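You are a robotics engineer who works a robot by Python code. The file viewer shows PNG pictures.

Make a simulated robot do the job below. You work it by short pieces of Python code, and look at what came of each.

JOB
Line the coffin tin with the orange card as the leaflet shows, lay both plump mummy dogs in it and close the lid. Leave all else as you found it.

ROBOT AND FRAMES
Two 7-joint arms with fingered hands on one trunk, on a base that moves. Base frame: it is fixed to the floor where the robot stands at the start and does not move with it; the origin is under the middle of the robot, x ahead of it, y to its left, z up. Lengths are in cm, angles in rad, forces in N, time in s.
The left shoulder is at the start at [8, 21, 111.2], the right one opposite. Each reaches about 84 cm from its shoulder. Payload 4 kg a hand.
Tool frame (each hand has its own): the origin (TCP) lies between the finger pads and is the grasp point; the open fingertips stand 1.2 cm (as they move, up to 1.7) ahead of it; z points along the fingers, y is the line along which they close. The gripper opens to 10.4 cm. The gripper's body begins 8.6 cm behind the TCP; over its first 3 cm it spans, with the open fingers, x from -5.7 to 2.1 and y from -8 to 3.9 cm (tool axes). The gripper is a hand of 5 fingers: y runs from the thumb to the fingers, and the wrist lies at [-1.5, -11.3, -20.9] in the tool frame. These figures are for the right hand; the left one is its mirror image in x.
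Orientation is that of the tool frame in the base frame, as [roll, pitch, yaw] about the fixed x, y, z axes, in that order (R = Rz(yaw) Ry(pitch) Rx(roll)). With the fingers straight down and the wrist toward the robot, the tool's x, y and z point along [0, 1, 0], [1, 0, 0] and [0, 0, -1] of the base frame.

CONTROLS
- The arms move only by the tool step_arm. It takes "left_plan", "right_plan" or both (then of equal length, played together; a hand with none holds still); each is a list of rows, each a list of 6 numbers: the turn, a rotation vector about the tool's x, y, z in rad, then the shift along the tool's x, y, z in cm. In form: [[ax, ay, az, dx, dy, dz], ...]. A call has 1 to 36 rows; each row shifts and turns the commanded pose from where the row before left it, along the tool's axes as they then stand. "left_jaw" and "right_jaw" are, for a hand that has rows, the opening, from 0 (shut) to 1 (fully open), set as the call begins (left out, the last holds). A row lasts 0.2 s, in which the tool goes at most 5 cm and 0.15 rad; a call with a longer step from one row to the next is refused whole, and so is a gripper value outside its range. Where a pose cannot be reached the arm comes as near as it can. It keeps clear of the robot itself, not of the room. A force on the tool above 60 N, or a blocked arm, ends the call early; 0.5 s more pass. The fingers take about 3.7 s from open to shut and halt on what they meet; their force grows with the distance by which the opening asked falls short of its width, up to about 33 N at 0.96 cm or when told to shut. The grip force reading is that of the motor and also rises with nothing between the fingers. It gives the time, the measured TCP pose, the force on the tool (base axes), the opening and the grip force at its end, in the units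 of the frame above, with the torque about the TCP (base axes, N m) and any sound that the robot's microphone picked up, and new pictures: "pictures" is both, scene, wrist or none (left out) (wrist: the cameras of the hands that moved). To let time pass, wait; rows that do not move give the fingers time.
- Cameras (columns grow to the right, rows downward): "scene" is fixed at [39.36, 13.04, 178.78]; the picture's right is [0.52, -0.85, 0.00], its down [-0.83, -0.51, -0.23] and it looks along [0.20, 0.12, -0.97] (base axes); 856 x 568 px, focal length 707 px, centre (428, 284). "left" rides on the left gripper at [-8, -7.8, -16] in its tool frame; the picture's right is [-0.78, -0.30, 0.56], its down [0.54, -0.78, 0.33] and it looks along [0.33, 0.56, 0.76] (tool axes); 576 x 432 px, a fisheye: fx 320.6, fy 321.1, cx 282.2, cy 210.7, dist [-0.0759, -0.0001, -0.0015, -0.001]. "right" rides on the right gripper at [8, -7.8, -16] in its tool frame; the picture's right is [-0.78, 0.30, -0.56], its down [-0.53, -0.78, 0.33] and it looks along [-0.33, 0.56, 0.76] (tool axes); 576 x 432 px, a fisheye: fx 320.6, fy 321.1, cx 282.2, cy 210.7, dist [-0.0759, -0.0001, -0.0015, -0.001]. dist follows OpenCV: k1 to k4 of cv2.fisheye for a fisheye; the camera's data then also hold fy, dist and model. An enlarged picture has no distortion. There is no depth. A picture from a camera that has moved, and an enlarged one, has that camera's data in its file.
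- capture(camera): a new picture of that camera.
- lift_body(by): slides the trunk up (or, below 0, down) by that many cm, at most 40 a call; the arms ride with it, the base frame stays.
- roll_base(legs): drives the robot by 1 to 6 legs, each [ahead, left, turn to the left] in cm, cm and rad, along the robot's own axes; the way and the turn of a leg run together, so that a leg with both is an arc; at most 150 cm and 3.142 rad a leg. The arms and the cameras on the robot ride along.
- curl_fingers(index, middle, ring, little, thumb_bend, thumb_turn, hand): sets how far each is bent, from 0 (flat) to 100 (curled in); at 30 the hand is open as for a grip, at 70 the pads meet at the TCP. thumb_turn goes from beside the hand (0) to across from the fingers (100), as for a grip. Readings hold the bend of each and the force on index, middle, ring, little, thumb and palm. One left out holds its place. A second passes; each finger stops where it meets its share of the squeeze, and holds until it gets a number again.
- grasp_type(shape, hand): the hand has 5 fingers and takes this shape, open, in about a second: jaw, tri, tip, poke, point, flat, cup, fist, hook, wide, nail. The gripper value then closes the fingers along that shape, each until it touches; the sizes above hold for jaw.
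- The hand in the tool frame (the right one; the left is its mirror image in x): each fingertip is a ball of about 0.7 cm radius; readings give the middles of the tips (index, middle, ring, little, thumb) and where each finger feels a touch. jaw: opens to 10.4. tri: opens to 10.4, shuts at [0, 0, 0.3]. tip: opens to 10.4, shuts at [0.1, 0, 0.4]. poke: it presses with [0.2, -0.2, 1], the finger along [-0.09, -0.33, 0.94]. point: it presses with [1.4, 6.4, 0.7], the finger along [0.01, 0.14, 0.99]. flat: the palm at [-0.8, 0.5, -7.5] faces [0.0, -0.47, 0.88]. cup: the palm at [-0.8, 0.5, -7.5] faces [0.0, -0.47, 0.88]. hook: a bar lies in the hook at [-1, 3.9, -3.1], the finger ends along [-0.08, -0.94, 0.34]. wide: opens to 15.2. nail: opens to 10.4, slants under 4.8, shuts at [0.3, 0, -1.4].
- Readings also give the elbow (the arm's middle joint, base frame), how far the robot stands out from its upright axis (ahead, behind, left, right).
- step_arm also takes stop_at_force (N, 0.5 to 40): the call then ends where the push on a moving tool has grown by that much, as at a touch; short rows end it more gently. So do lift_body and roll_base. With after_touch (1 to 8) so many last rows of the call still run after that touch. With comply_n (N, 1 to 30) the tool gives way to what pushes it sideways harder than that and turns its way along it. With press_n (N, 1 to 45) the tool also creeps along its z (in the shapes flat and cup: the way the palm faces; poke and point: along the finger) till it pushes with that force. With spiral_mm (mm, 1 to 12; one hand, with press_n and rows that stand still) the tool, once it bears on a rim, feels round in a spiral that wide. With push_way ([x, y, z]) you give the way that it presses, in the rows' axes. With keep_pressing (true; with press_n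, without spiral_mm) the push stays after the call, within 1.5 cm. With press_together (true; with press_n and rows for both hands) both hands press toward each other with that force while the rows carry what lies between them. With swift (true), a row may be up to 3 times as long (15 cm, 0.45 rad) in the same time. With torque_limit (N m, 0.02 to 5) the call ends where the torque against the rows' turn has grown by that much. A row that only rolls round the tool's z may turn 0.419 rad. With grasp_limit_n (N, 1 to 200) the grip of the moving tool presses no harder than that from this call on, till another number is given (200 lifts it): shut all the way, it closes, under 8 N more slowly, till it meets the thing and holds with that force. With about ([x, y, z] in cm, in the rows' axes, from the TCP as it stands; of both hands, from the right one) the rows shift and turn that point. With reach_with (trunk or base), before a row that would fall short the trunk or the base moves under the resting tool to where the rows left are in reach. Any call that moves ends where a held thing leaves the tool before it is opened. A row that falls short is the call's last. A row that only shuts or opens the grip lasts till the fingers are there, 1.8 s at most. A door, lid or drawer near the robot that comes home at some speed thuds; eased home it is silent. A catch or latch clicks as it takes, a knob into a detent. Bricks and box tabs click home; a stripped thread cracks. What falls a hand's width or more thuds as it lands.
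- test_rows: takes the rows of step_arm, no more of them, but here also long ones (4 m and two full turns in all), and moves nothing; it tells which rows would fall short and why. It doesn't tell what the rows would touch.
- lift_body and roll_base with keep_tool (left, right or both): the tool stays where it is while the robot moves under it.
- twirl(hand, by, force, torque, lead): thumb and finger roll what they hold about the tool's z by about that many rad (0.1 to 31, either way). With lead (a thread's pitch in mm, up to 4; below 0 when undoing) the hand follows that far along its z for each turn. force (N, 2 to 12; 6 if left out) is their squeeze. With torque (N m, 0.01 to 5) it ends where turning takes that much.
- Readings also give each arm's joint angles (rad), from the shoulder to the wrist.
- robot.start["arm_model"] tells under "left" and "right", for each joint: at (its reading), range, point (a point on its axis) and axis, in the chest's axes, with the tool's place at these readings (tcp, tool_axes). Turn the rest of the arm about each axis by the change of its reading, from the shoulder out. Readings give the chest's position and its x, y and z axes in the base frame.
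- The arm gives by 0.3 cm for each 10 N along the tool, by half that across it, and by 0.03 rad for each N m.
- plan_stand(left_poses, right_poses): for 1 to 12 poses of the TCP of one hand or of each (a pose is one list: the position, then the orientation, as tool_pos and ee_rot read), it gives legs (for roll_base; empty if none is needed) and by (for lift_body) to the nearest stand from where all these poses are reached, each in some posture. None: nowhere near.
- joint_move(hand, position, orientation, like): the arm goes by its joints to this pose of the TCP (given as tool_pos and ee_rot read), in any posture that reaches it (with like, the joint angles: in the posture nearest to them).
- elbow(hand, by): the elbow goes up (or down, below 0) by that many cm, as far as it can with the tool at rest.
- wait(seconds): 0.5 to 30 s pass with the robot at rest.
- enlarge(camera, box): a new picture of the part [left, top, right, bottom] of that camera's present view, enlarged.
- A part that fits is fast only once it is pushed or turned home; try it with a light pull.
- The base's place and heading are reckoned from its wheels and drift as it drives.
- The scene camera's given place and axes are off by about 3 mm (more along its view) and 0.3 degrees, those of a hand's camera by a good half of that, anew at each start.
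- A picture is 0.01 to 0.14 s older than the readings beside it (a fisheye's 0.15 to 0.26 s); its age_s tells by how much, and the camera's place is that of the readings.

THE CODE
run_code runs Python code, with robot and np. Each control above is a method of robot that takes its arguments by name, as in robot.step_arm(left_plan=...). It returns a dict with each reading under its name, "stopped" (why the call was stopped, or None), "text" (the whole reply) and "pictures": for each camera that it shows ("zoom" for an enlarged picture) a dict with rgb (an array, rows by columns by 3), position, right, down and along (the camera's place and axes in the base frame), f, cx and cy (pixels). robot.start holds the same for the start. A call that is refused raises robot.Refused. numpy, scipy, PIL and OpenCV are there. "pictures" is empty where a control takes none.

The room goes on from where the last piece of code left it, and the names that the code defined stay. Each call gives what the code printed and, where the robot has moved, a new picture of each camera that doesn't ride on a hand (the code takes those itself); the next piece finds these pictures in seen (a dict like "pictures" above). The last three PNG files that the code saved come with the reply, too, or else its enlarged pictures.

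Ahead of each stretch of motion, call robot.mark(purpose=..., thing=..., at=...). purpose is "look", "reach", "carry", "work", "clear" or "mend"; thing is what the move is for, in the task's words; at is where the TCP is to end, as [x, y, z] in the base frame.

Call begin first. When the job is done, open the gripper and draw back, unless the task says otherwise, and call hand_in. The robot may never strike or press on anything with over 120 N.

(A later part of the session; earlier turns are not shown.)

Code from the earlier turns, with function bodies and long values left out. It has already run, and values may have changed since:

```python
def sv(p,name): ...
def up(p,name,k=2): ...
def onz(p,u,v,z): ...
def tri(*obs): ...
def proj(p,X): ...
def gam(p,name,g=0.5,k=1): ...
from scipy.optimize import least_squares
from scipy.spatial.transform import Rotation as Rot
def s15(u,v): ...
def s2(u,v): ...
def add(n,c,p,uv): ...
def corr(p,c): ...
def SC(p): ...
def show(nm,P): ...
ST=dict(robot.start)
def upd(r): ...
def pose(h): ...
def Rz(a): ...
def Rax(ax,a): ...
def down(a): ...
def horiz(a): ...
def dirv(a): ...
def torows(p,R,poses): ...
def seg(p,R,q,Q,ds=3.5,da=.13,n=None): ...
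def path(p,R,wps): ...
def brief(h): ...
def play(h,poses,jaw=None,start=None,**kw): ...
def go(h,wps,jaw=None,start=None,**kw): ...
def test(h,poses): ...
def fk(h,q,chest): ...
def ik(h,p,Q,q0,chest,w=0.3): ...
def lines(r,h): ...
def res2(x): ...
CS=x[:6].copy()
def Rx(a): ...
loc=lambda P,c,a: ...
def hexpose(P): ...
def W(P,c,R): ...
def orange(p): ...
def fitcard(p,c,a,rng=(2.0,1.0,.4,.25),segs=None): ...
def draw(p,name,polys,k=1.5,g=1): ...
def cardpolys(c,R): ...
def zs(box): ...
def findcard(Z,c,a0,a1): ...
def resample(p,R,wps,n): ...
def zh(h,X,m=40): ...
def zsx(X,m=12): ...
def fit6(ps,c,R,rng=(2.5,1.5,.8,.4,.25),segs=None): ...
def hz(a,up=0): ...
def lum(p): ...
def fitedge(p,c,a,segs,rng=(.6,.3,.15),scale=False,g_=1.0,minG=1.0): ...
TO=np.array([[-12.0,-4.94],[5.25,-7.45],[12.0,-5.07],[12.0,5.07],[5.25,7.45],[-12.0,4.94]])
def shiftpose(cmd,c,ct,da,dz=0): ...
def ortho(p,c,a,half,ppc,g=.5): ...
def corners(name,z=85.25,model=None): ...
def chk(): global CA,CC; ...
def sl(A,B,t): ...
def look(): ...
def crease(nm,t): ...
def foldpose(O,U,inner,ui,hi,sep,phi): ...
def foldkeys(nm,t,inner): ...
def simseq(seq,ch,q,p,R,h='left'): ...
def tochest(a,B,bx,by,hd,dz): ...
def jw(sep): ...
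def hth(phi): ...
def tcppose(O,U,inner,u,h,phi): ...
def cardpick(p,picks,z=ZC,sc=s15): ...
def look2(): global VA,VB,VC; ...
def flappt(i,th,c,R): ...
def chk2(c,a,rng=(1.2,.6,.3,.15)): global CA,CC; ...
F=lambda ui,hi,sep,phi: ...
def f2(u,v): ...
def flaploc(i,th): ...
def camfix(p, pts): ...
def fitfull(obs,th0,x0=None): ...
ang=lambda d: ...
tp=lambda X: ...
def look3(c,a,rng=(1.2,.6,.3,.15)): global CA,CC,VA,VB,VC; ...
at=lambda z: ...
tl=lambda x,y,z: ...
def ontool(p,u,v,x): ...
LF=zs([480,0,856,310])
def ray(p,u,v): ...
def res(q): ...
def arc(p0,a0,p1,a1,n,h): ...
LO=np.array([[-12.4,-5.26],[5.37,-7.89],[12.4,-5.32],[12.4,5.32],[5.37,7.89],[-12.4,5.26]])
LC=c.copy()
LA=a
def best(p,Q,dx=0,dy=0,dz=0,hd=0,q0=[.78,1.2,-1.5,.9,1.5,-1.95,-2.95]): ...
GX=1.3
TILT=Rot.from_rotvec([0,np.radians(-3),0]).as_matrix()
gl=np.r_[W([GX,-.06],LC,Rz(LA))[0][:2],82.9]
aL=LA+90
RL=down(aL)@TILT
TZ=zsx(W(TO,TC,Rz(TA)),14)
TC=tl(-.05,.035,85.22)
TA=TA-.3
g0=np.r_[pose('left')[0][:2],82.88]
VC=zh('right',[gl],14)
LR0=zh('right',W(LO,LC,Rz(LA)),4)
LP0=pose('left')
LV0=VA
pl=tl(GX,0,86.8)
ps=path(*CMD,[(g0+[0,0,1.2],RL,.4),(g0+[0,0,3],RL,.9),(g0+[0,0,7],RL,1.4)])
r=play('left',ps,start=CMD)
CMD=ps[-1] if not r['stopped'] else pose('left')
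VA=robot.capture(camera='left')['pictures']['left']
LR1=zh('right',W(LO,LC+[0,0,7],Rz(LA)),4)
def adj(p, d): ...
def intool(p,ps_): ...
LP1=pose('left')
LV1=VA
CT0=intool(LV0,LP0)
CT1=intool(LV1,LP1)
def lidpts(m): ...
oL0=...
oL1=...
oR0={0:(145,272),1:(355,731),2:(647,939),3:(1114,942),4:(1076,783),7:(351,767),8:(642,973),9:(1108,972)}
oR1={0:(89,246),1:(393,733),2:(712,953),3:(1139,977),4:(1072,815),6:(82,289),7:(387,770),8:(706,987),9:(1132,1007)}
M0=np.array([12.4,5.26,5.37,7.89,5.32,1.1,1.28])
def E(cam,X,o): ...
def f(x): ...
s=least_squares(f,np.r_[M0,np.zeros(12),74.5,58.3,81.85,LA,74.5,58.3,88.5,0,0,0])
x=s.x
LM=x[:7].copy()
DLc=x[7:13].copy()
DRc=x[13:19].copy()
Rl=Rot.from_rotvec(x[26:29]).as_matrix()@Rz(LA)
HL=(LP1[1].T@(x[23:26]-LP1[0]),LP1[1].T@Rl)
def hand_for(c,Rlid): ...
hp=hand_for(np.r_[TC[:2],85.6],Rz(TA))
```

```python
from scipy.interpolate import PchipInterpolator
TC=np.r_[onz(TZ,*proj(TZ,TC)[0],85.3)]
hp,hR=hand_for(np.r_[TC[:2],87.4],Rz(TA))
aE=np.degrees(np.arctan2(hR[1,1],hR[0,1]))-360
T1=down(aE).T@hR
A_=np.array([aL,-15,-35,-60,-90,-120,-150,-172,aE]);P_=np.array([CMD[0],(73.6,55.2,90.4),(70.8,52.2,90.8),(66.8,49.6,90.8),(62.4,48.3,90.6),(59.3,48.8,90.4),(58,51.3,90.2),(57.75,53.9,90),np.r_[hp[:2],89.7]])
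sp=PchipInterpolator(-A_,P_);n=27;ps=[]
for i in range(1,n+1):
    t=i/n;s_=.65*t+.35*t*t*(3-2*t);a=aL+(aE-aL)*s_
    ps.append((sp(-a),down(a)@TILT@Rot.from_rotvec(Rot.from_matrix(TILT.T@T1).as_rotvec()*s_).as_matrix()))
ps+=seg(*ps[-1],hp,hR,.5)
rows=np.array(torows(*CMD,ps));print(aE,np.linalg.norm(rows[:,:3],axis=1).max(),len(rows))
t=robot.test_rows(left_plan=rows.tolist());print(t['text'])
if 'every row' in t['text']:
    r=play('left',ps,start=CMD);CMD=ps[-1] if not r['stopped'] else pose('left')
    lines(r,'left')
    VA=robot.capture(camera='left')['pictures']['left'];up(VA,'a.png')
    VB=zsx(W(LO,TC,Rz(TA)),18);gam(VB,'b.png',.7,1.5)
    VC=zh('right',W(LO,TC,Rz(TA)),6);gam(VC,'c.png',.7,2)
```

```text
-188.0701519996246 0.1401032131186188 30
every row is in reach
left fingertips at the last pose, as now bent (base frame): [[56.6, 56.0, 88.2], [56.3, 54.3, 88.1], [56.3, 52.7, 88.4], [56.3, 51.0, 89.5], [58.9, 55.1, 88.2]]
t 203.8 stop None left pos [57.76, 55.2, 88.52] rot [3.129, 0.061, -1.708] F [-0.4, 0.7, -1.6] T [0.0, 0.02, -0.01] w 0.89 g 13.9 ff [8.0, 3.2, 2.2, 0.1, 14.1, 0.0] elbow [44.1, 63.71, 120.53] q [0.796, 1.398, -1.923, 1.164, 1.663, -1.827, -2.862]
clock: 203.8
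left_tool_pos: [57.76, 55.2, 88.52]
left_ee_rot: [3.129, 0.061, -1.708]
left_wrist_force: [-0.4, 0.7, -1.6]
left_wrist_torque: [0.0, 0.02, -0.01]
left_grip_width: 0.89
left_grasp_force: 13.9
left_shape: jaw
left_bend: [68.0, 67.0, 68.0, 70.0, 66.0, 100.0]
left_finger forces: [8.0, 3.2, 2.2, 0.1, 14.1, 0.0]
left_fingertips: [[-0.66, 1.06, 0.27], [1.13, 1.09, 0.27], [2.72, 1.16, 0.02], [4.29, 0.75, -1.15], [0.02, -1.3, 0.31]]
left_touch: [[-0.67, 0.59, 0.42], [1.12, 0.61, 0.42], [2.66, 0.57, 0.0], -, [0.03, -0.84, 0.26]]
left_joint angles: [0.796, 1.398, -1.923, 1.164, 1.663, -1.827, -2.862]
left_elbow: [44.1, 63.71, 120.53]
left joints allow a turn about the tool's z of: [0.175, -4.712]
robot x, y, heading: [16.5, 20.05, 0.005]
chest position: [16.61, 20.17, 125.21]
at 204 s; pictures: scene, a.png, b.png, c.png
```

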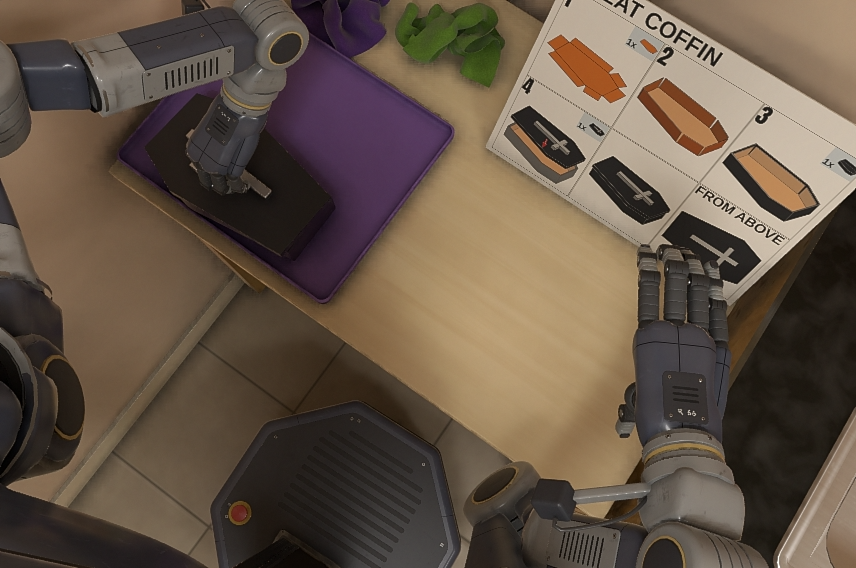

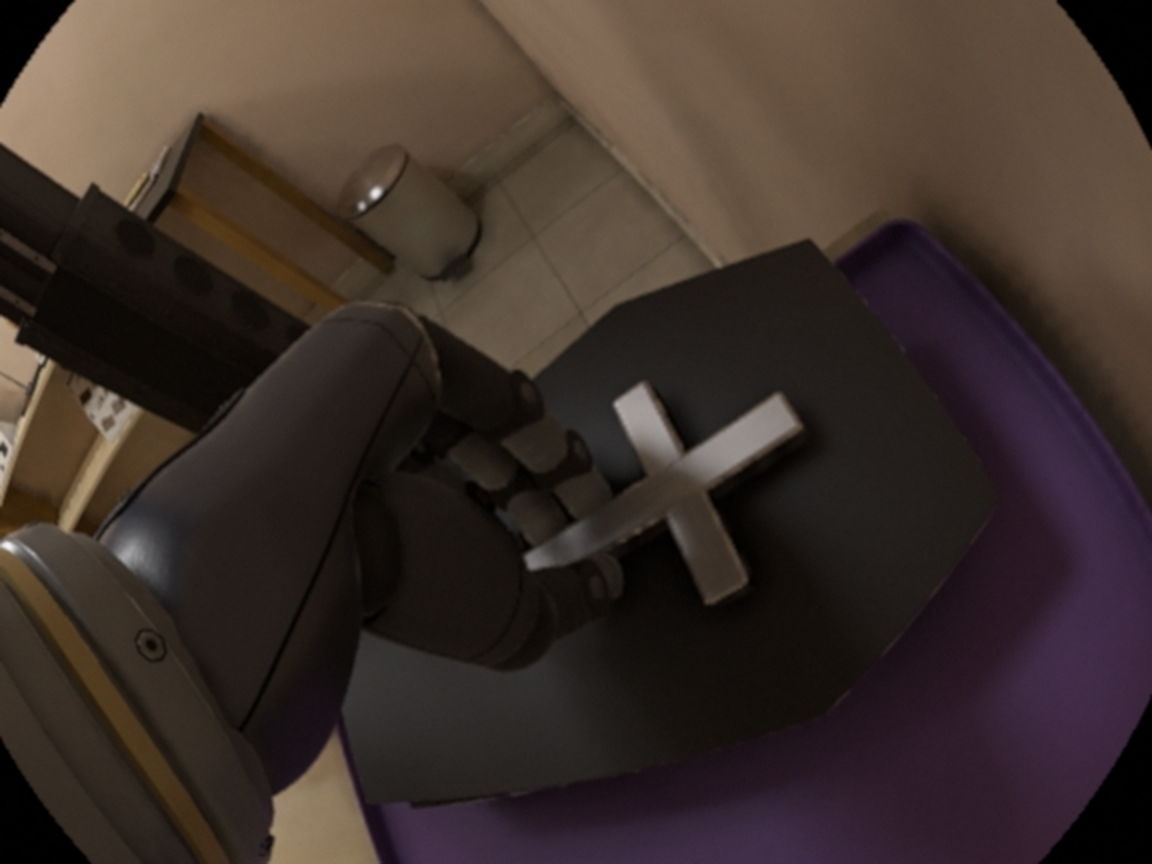

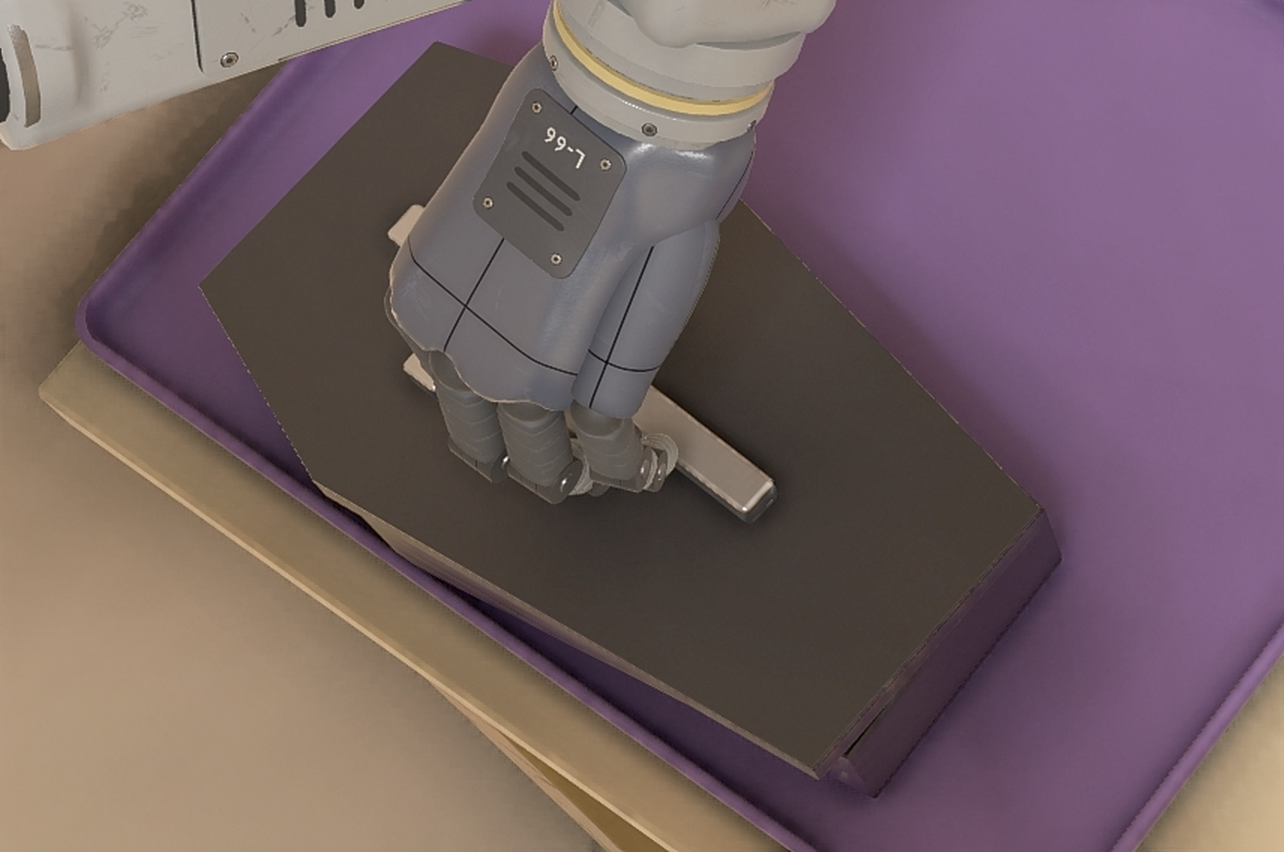

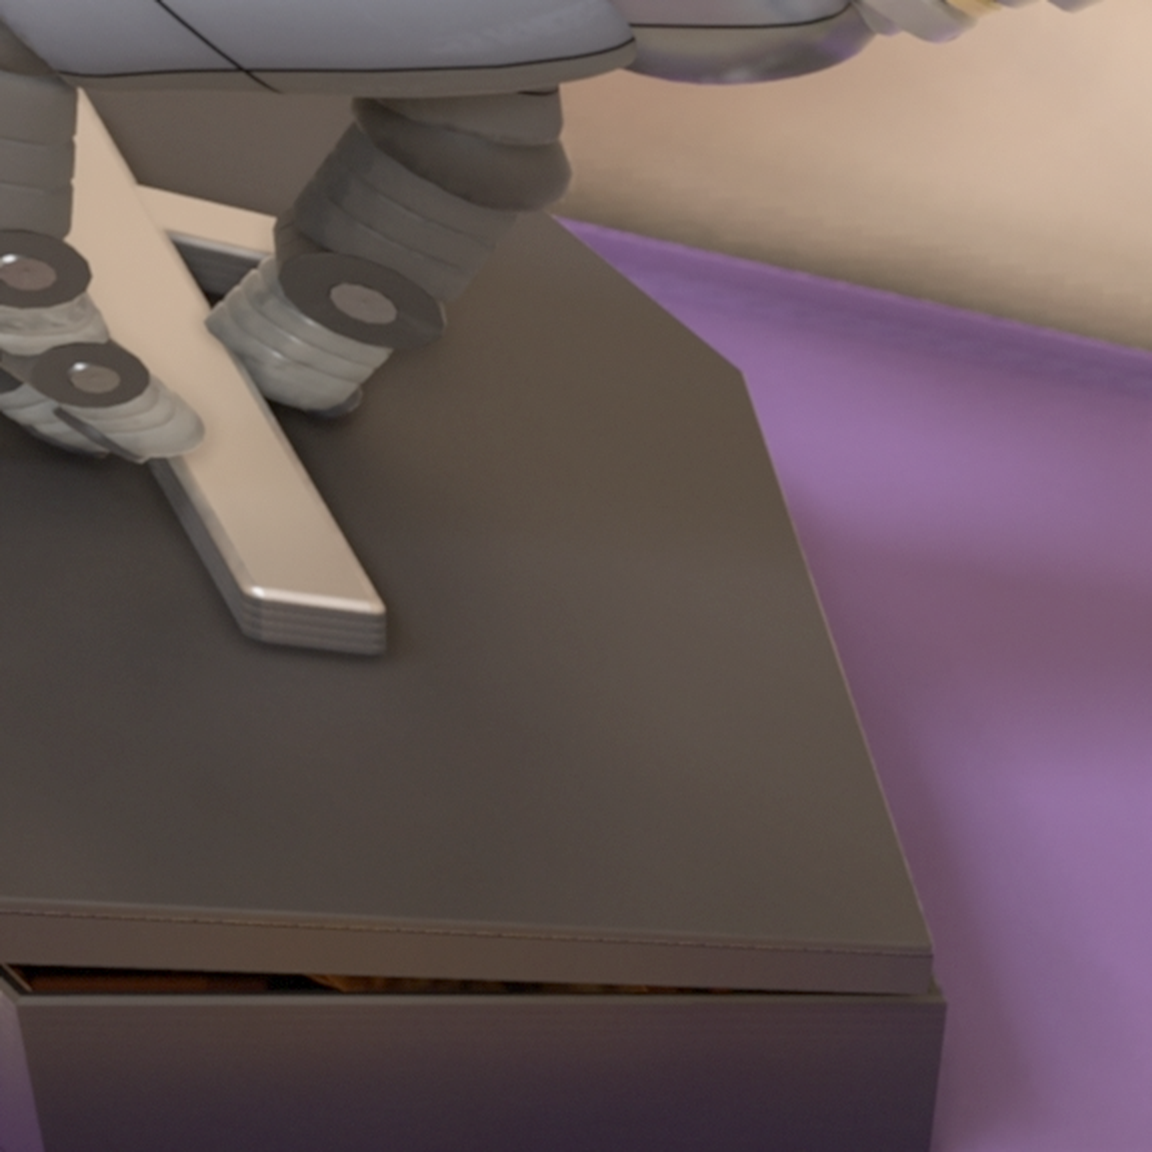

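```python
LPT=lidpts(LM)
def lidfit(oS,oL,oR,VA,VB,VC,tinR=None):
    hp_=pose('left');cl=adj(CT0,DLc);cr=adj(VC,DRc);off=np.zeros(2)
    if tinR: 
        off=np.mean([proj(cr,W(TO[k],TC,Rz(TA)))[0]-s2(*v) for k,v in tinR.items()],0);print('right off px',off)
    def f(x):
        R=Rot.from_rotvec(x[3:]).as_matrix()@Rz(TA);X=LPT@R.T+x[:3]
        return np.r_[E(cl,(X-hp_[0])@hp_[1],oL)/1.5,(proj(VB,X[list(oS)])-np.array([s15(*v) for v in oS.values()])).ravel()/.8,(E(cr,X,oR)-np.tile(off,len(oR)))/2]
    s=least_squares(f,np.r_[TC[:2],87,0,0,0]);x=s.x
    print('rms',np.sqrt((s.fun**2).mean()).round(2),'lid',x[:3].round(2),'d',(x[:2]-TC[:2]).round(2),'rot',np.degrees(x[3:]).round(2));print(s.fun.round(1))
    return x[:3],Rot.from_rotvec(x[3:]).as_matrix()@Rz(TA)
c_,R_=lidfit({2:(437,41),3:(199,287),4:(312,481),5:(811,769),0:(1040,507)},
 {3:(808,238),2:(999,497),1:(827,714),0:(365,803),4:(618,305),12:(781,391),13:(805,428),14:(613,402),15:(647,380),16:(706,605),17:(749,581)},
 {0:(933,950),6:(927,994),1:(743,373)},VA,VB,VC,{0:(946,1002),5:(21,997)})
X=LPT@R_.T+c_
draw(VB,'b.png',[(X[:6],(0,255,0),True),(W(TO,TC,Rz(TA)),(255,255,0),True),(W(TO,np.r_[TC[:2],80.65],Rz(TA)),(0,255,255),True)],k=1.5,g=.6)
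print(TC,TA)
VC2=robot.enlarge(camera='right',box=[0,70,12,190])['pictures']['zoom'];gam(VC2,'c.png',.7,2)
```

```text
right off px [-1.93  0.13]
rms 1.73 lid [57.56 54.1  87.49] d [-0.11  0.06] rot [-0.16  0.84 -3.24]
[ 2.1 -0.2  0.9 -1.4  0.2 -1.7 -2.3 -1.9  0.8 -1.9  1.7 -2.3  1.2 -2.7
  0.5 -2.   1.  -2.4  0.7 -2.4  1.  -2.5  0.7  0.7  1.3 -0.7 -0.1 -0.8
  3.7 -0.   2.2  3.6  0.5 -1.8  0.5 -1.9  2.   1.4]
[57.68 54.04 85.3 ] 86.54262752811506
at 204 s; pictures: b.png, c.png
```

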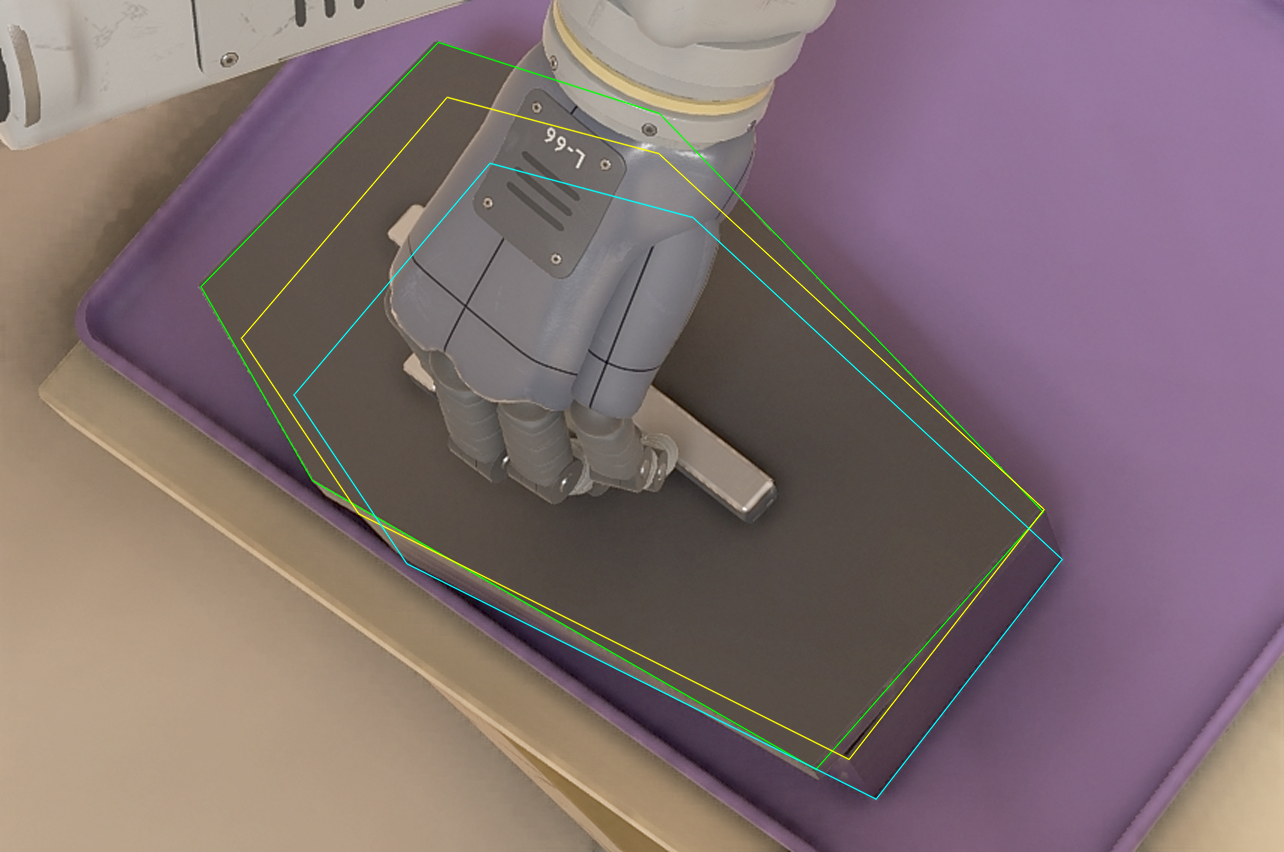

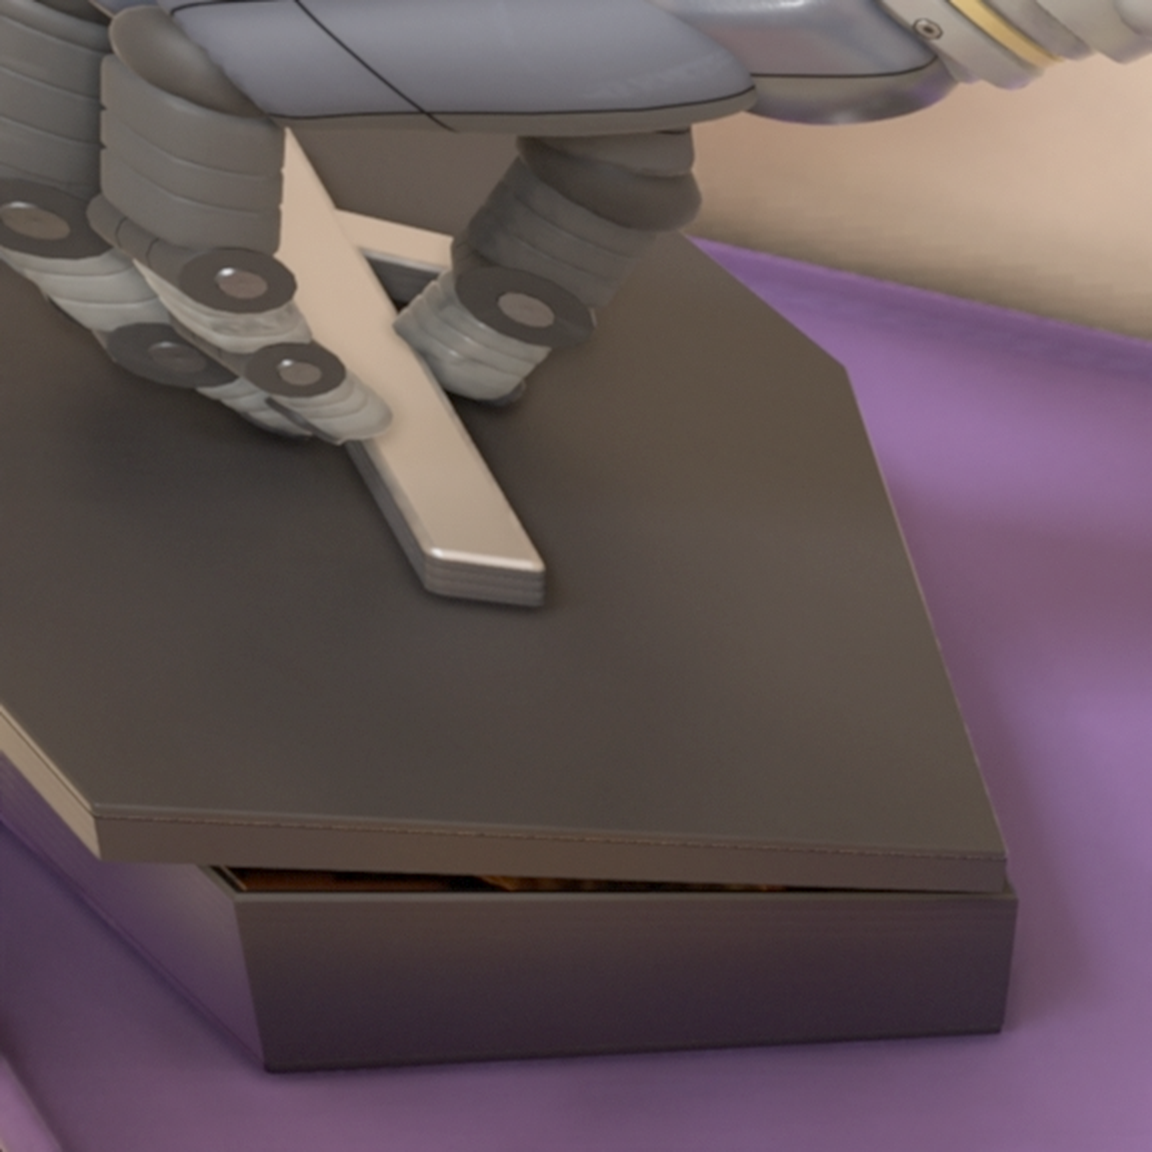

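```python
def lidfit(oS,oL,oR,VB,VC,tinR=None):
    hp_=pose('left');cl=adj(CT0,DLc);cr=adj(VC,DRc);off=np.zeros(2)
    if tinR: 
        o=np.array([proj(cr,W(TO[k],TC,Rz(TA)))[0]-s2(*v) for k,v in tinR.items()]);off=o.mean(0);print('right off px',o.round(1).tolist())
    def f(x):
        R=Rot.from_rotvec(x[3:6]).as_matrix()@Rz(TA);X=LPT@R.T+x[:3]
        return np.r_[E(cl,(X-hp_[0]-x[6:9])@(Rot.from_rotvec(x[9:]).as_matrix()@hp_[1]),oL)/1,(proj(VB,X[list(oS)])-np.array([s15(*v) for v in oS.values()])).ravel()/1,(E(cr,X,oR)-np.tile(off,len(oR)))/1.5,x[6:9]/.3,x[9:]/.007]
    s=least_squares(f,np.r_[TC[:2],87,np.zeros(9)]);x=s.x
    print('rms',np.sqrt((s.fun**2).mean()).round(2),'lid',x[:3].round(2),'d',(x[:2]-TC[:2]).round(2),'rot',np.degrees(x[3:6]).round(2),'hand',x[6:9].round(2),np.degrees(x[9:]).round(2));print(s.fun.round(1))
    return x[:3],Rot.from_rotvec(x[3:6]).as_matrix()@Rz(TA)
c_,R_=lidfit({2:(437,41),3:(199,287),4:(312,481),5:(811,769),0:(1040,507)},
 {3:(808,238),2:(999,497),1:(827,714),0:(365,803),4:(618,305),12:(781,391),13:(805,428),14:(613,402),15:(647,380),16:(706,605),17:(749,581)},
 {5:(92,812),11:(101,859),0:(1006,857),6:(1003,892),1:(848,369)},VB,VC2,{0:(1018,899),5:(233,897)})
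```

```text
right off px [[-1.4, -1.8], [-0.1, 0.1]]
rms 0.94 lid [57.56 54.21 87.36] d [-0.12  0.16] rot [ 0.05  0.48 -3.25] hand [-0.13  0.3   0.01] [-0.6  -0.33 -0.41]
[ 1.2  1.4  0.3 -0.1 -0.5 -0.1 -0.6 -0.2 -0.3  0.3  0.6 -0.3  0.1 -0.9
 -0.6  0.7 -0.1 -0.1 -0.1 -0.1  0.1 -0.4 -1.   0.  -0.  -0.7 -0.9 -0.5
  1.8  0.2  0.1  3.1  1.  -0.7  1.7  0.1 -1.3 -1.6 -1.8 -1.2  0.   1.5
 -0.4  1.   0.  -1.5 -0.8 -1. ]
at 204 s; pictures: none, as the robot has not moved
```

```python
def corr(c_,R_,z):
    dR=Rz(TA)@R_.T;return np.r_[TC[:2],z]+dR@(CMD[0]-c_),dR@CMD[1]
q,Q=corr(c_+[0,-.03,.04],R_,86.8)
ps=seg(*CMD,q,Q,n=5)
r=play('left',ps,start=CMD);CMD=ps[-1] if not r['stopped'] else pose('left')
def look3():
    global VA,VB,VC
    VA=robot.capture(camera='left')['pictures']['left'];gam(VA,'a.png',.7,2)
    VB=zsx(W(LO,TC,Rz(TA)),18);gam(VB,'b.png',.7,1.5)
    VC=robot.enlarge(camera='right',box=[0,70,12,190])['pictures']['zoom'];gam(VC,'c.png',.7,2)
look3()
```

```text
t 205.1 stop None left pos [57.7, 55.21, 87.96] rot [3.134, 0.064, -1.651] F [0.3, 0.1, -1.5] T [-0.03, -0.01, -0.01] w 0.9 g 13.9 ff [7.4, 3.8, 2.4, 0.0, 13.5, 0.0] elbow [43.66, 63.59, 120.56] q [0.794, 1.381, -1.915, 1.136, 1.672, -1.822, -2.827]
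Traceback (most recent call last):
  File "code94", line 11, in <module>
    look3()
    ~~~~~^^
  File "code94", line 9, in look3
    VB=zsx(W(LO,TC,Rz(TA)),18);gam(VB,'b.png',.7,1.5)
  File "code30", line 8, in zsx
    uv=proj(SC(S0),X); return zs([max(0,int(uv[:,0].min()-m)),max(0,int(uv[:,1].min()-m)),min(856,int(uv[:,0].max()+m)),min(568,int(uv[:,1].max()+m))])
            ~~^^^^
  File "code6", line 1, in SC
    def SC(p): return corr(p,CS)
                      ~~~~^^^^^^
TypeError: corr() missing 1 required positional argument: 'z'
at 205 s; pictures: scene, a.png
```

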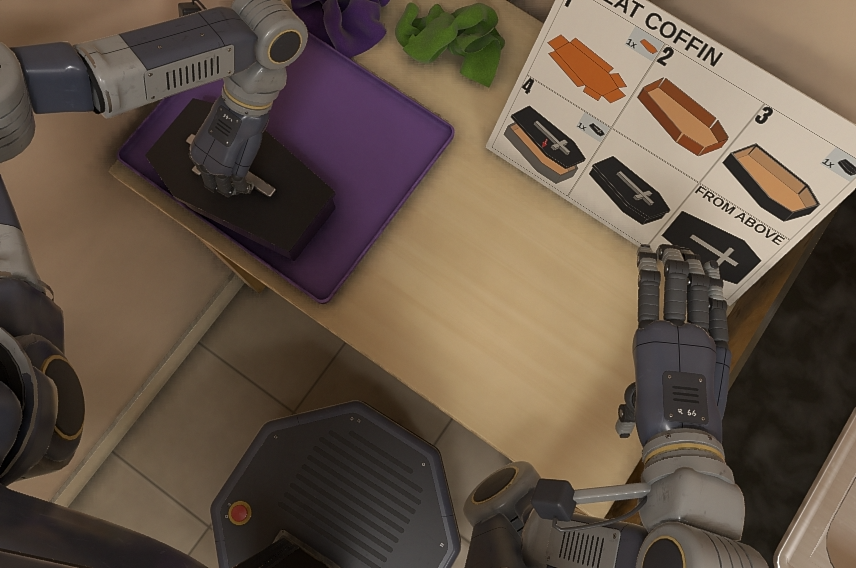

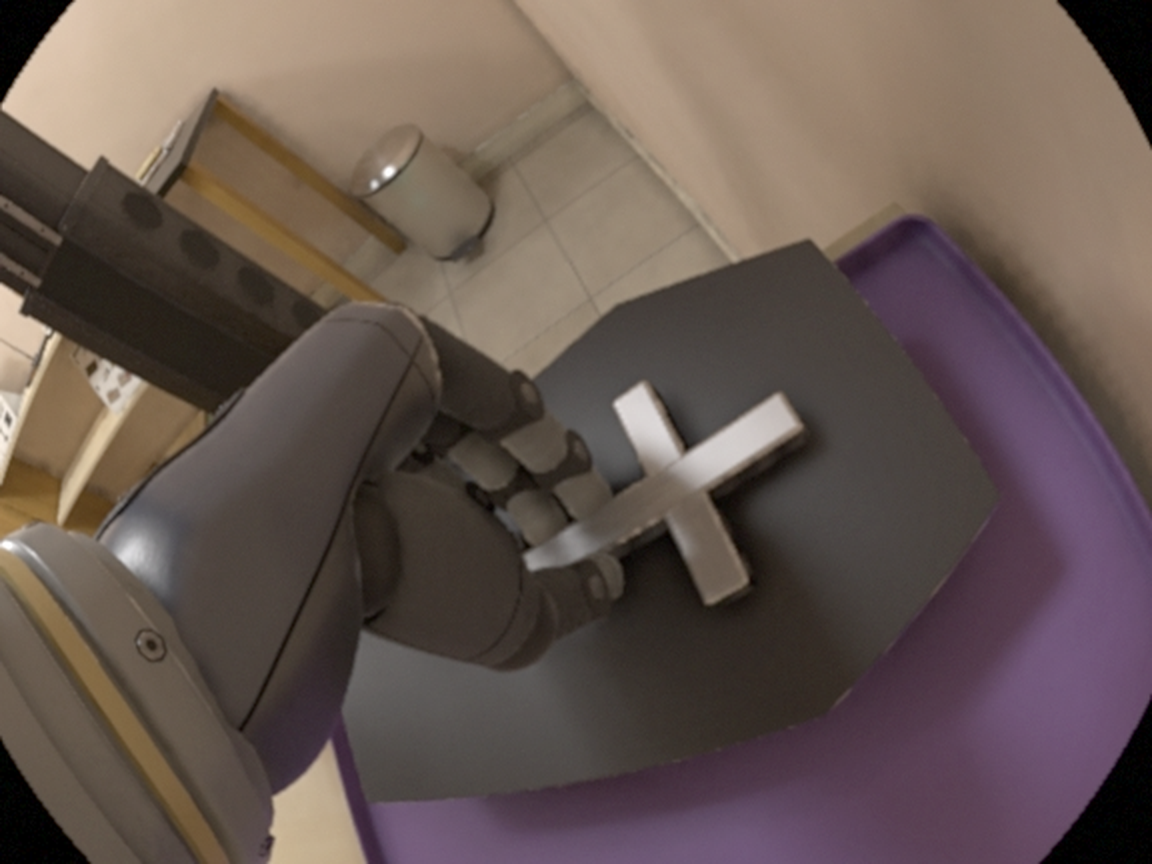

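```python
lidcorr=corr
raw=robot.enlarge(camera='scene',box=[480,0,856,310])['pictures']['zoom']
AX=lambda p:np.array([p['right'],p['down'],p['along']]).T
SCR=AX(LF)@np.linalg.inv(AX(raw));SCT=np.array(LF['position'])-np.array(raw['position'])
print(CS,SCT,Rot.from_matrix(SCR).as_rotvec()*100,[(LF[k],raw[k]) for k in('f','cx','cy')])
def SC(p):
    q=dict(p);q['position']=np.array(p['position'])+SCT
    for k in('right','down','along'): q[k]=SCR@np.array(p[k])
    return q
look3()
X=LPT@Rz(TA).T+np.r_[TC[:2],86.8]
draw(VB,'a.png',[(X[:6],(0,255,0),True)],k=1.5,g=.6)
print((proj(VB,X[:6])*1.5+.25).round(0))
```

```text
[-0.13 -0.44  0.28 -0.01  0.    0.  ] [-0.13 -0.44  0.28] [-0.81  0.09  0.31] [(1296.1, 1296.1), (71.8, 71.8), (520.4, 520.4)]
[[1056.  494.]
 [ 650.  119.]
 [ 425.   60.]
 [ 205.  316.]
 [ 329.  503.]
 [ 847.  762.]]
at 205 s; pictures: b.png, c.png, a.png
```

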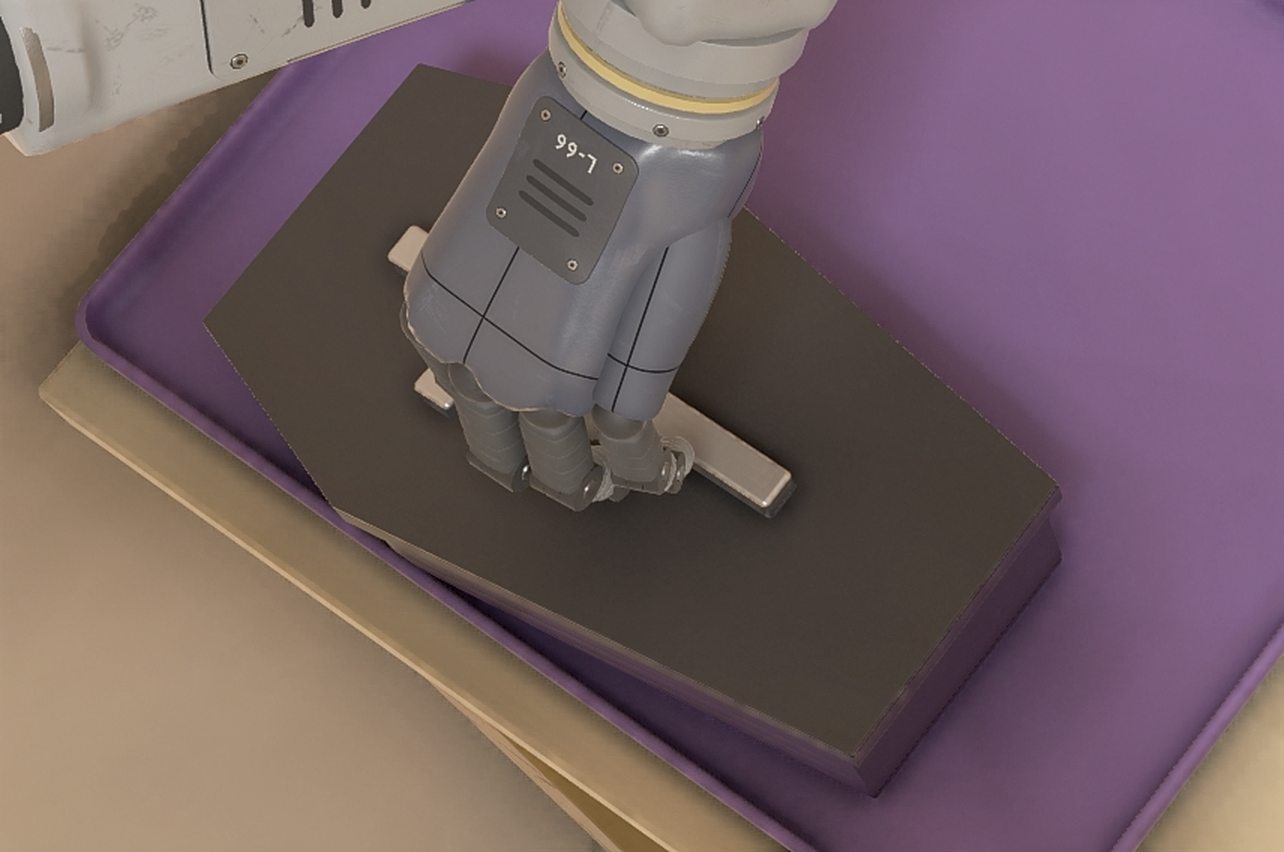

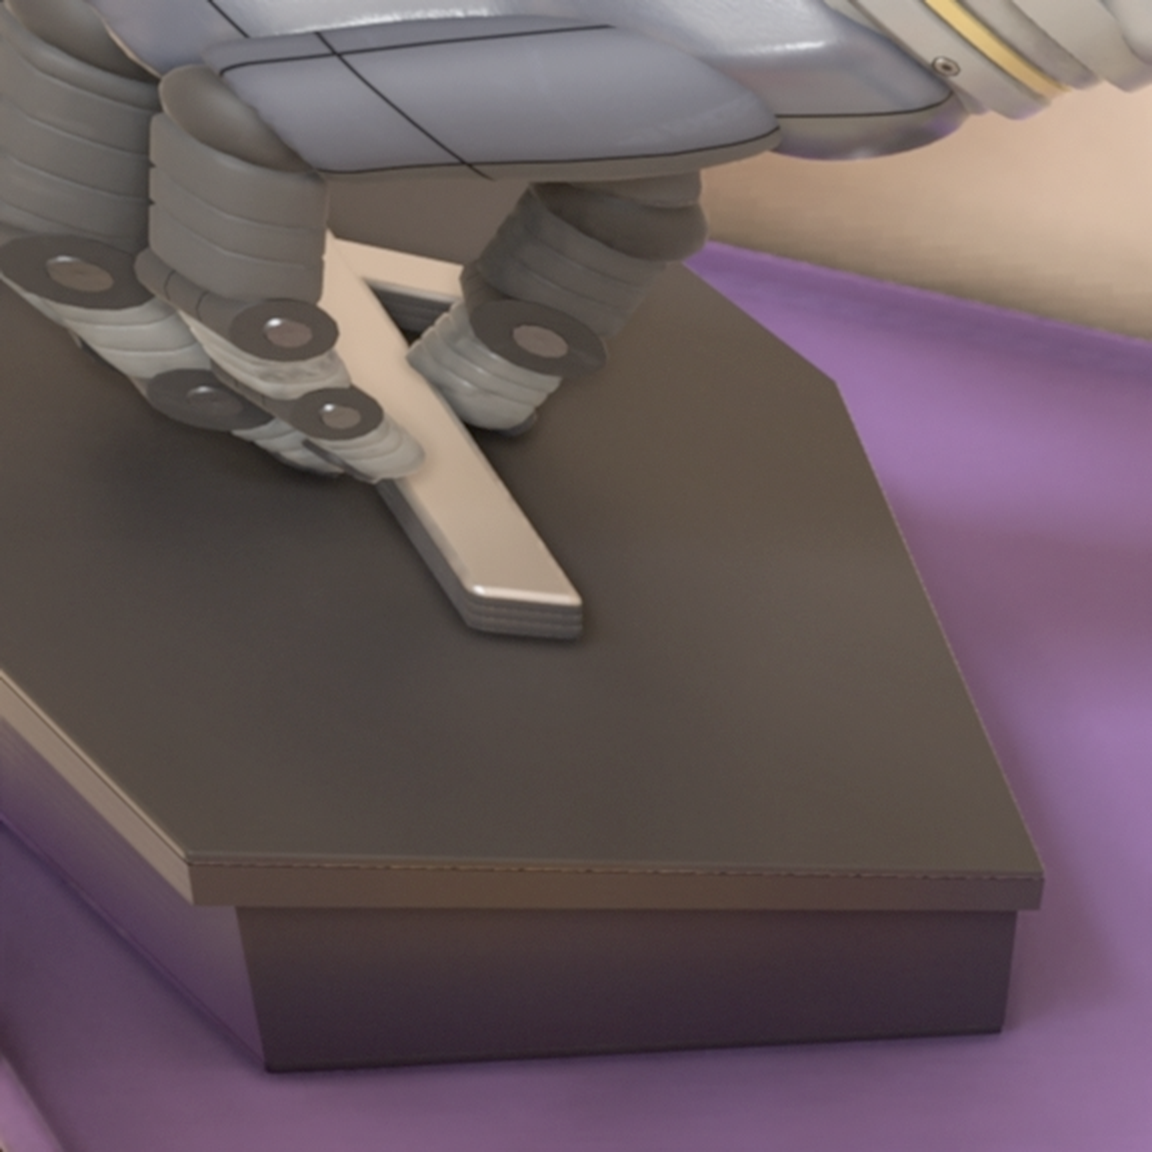

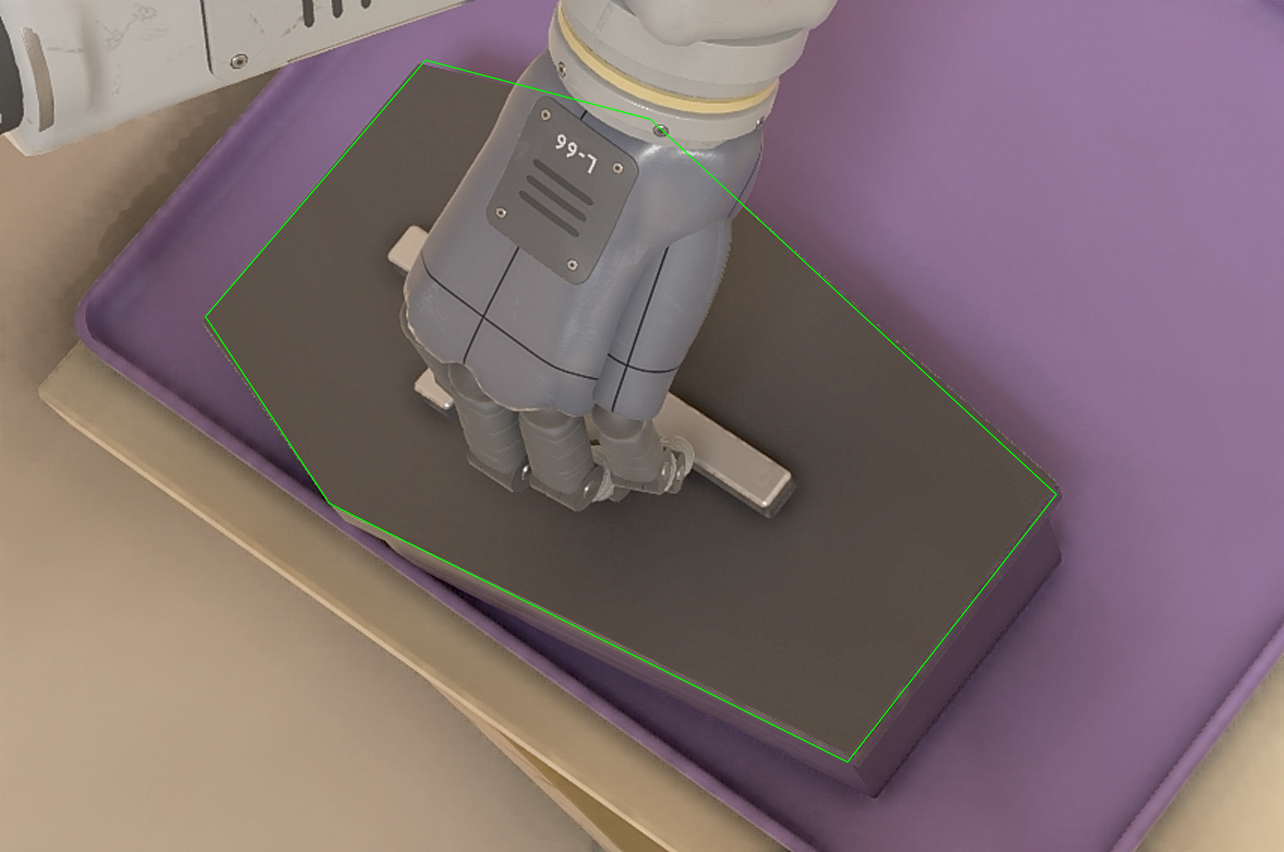

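```python
c_,R_=lidfit({2:(419,64),3:(203,322),4:(330,505),5:(852,757),0:(1058,485)},
 {3:(808,238),2:(999,497),1:(827,713),0:(365,803),4:(618,305),12:(781,391),13:(805,428),14:(613,402),15:(647,379),16:(706,605),17:(749,581)},
 {5:(186,861),11:(193,906),0:(1044,877),6:(1040,911),1:(837,383)},VB,VC,{0:(1018,899),5:(233,897)})
dR=Rz(-.7);Q=dR@CMD[1];q=np.r_[TC[:2],c_[2]]+dR@(CMD[0]-c_)
print(CMD[0],q)
z0=CMD[0][2]
ps=seg(*CMD,np.r_[q[:2],z0-.15],Q,n=2)+seg(np.r_[q[:2],z0-.15],Q,np.r_[q[:2],86.35],Q,.17)
r=play('left',ps,start=CMD,stop_at_force=4);CMD=ps[-1] if not r['stopped'] else pose('left')
lines(r,'left');look3()
```

```text
right off px [[-1.3, -1.9], [0.0, -0.1]]
rms 2.07 lid [57.59 54.06 86.73] d [-0.09  0.02] rot [0.05 0.56 0.12] hand [-0.11  0.14 -0.05] [-0.6  -0.27 -0.33]
[ 1.   1.3  0.  -0.1 -0.5  0.1 -0.6 -0.3 -0.5  0.   0.7 -0.3  0.1 -0.9
 -0.6  0.6 -0.1  0.3  0.1 -0.2  0.3 -0.5  2.8 -0.1 -0.2 -1.9 -2.3  0.3
 -4.1  4.4 -2.4  7.8  4.5 -1.2  5.  -0.5  0.3 -2.8 -0.1 -2.4 -4.   0.3
 -0.4  0.5 -0.2 -1.5 -0.7 -0.8]
[57.79 55.16 87.96] [57.89 55.14 87.96]
t 207.8 stop stopped in row 11 (left hand): the force on the tool changed by as much as was asked; the commanded pose now lies on the row's line, as far along as the tool got left pos [57.83, 55.17, 86.73] rot [3.136, 0.064, -1.664] F [-0.7, 0.0, 0.4] T [0.01, 0.0, -0.05] w 0.88 g 14.5 ff [7.0, 3.8, 3.0, 0.0, 17.0, 0.0] elbow [43.79, 63.11, 119.55] q [0.784, 1.356, -1.922, 1.117, 1.646, -1.805, -2.847]
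clock: 207.8
left_tool_pos: [57.83, 55.17, 86.73]
left_ee_rot: [3.136, 0.064, -1.664]
left_wrist_force: [-0.7, 0.0, 0.4]
left_wrist_torque: [0.01, 0.0, -0.05]
left_grip_width: 0.88
left_grasp_force: 14.5
left_shape: jaw
left_bend: [67.0, 67.0, 68.0, 70.0, 67.0, 100.0]
left_finger forces: [7.0, 3.8, 3.0, 0.0, 17.0, 0.0]
left_fingertips: [[-0.6, 1.05, 0.41], [1.13, 1.09, 0.27], [2.82, 1.12, 0.04], [4.29, 0.75, -1.15], [0.01, -1.23, 0.29]]
left_touch: [[-0.75, 0.69, 0.41], [1.07, 0.59, 0.37], [2.77, 0.61, 0.01], -, [-0.03, -0.89, 0.56]]
left_joint angles: [0.784, 1.356, -1.922, 1.117, 1.646, -1.805, -2.847]
left_elbow: [43.79, 63.11, 119.55]
left joints allow a turn about the tool's z of: [0.175, -4.887]
robot x, y, heading: [16.5, 20.05, 0.005]
chest position: [16.57, 20.15, 125.2]
stopped in row 11 (left hand): the force on the tool changed by as much as was asked; the commanded pose now lies on the row's line, as far along as the tool got
at 208 s; pictures: scene, a.png, b.png, c.png
```

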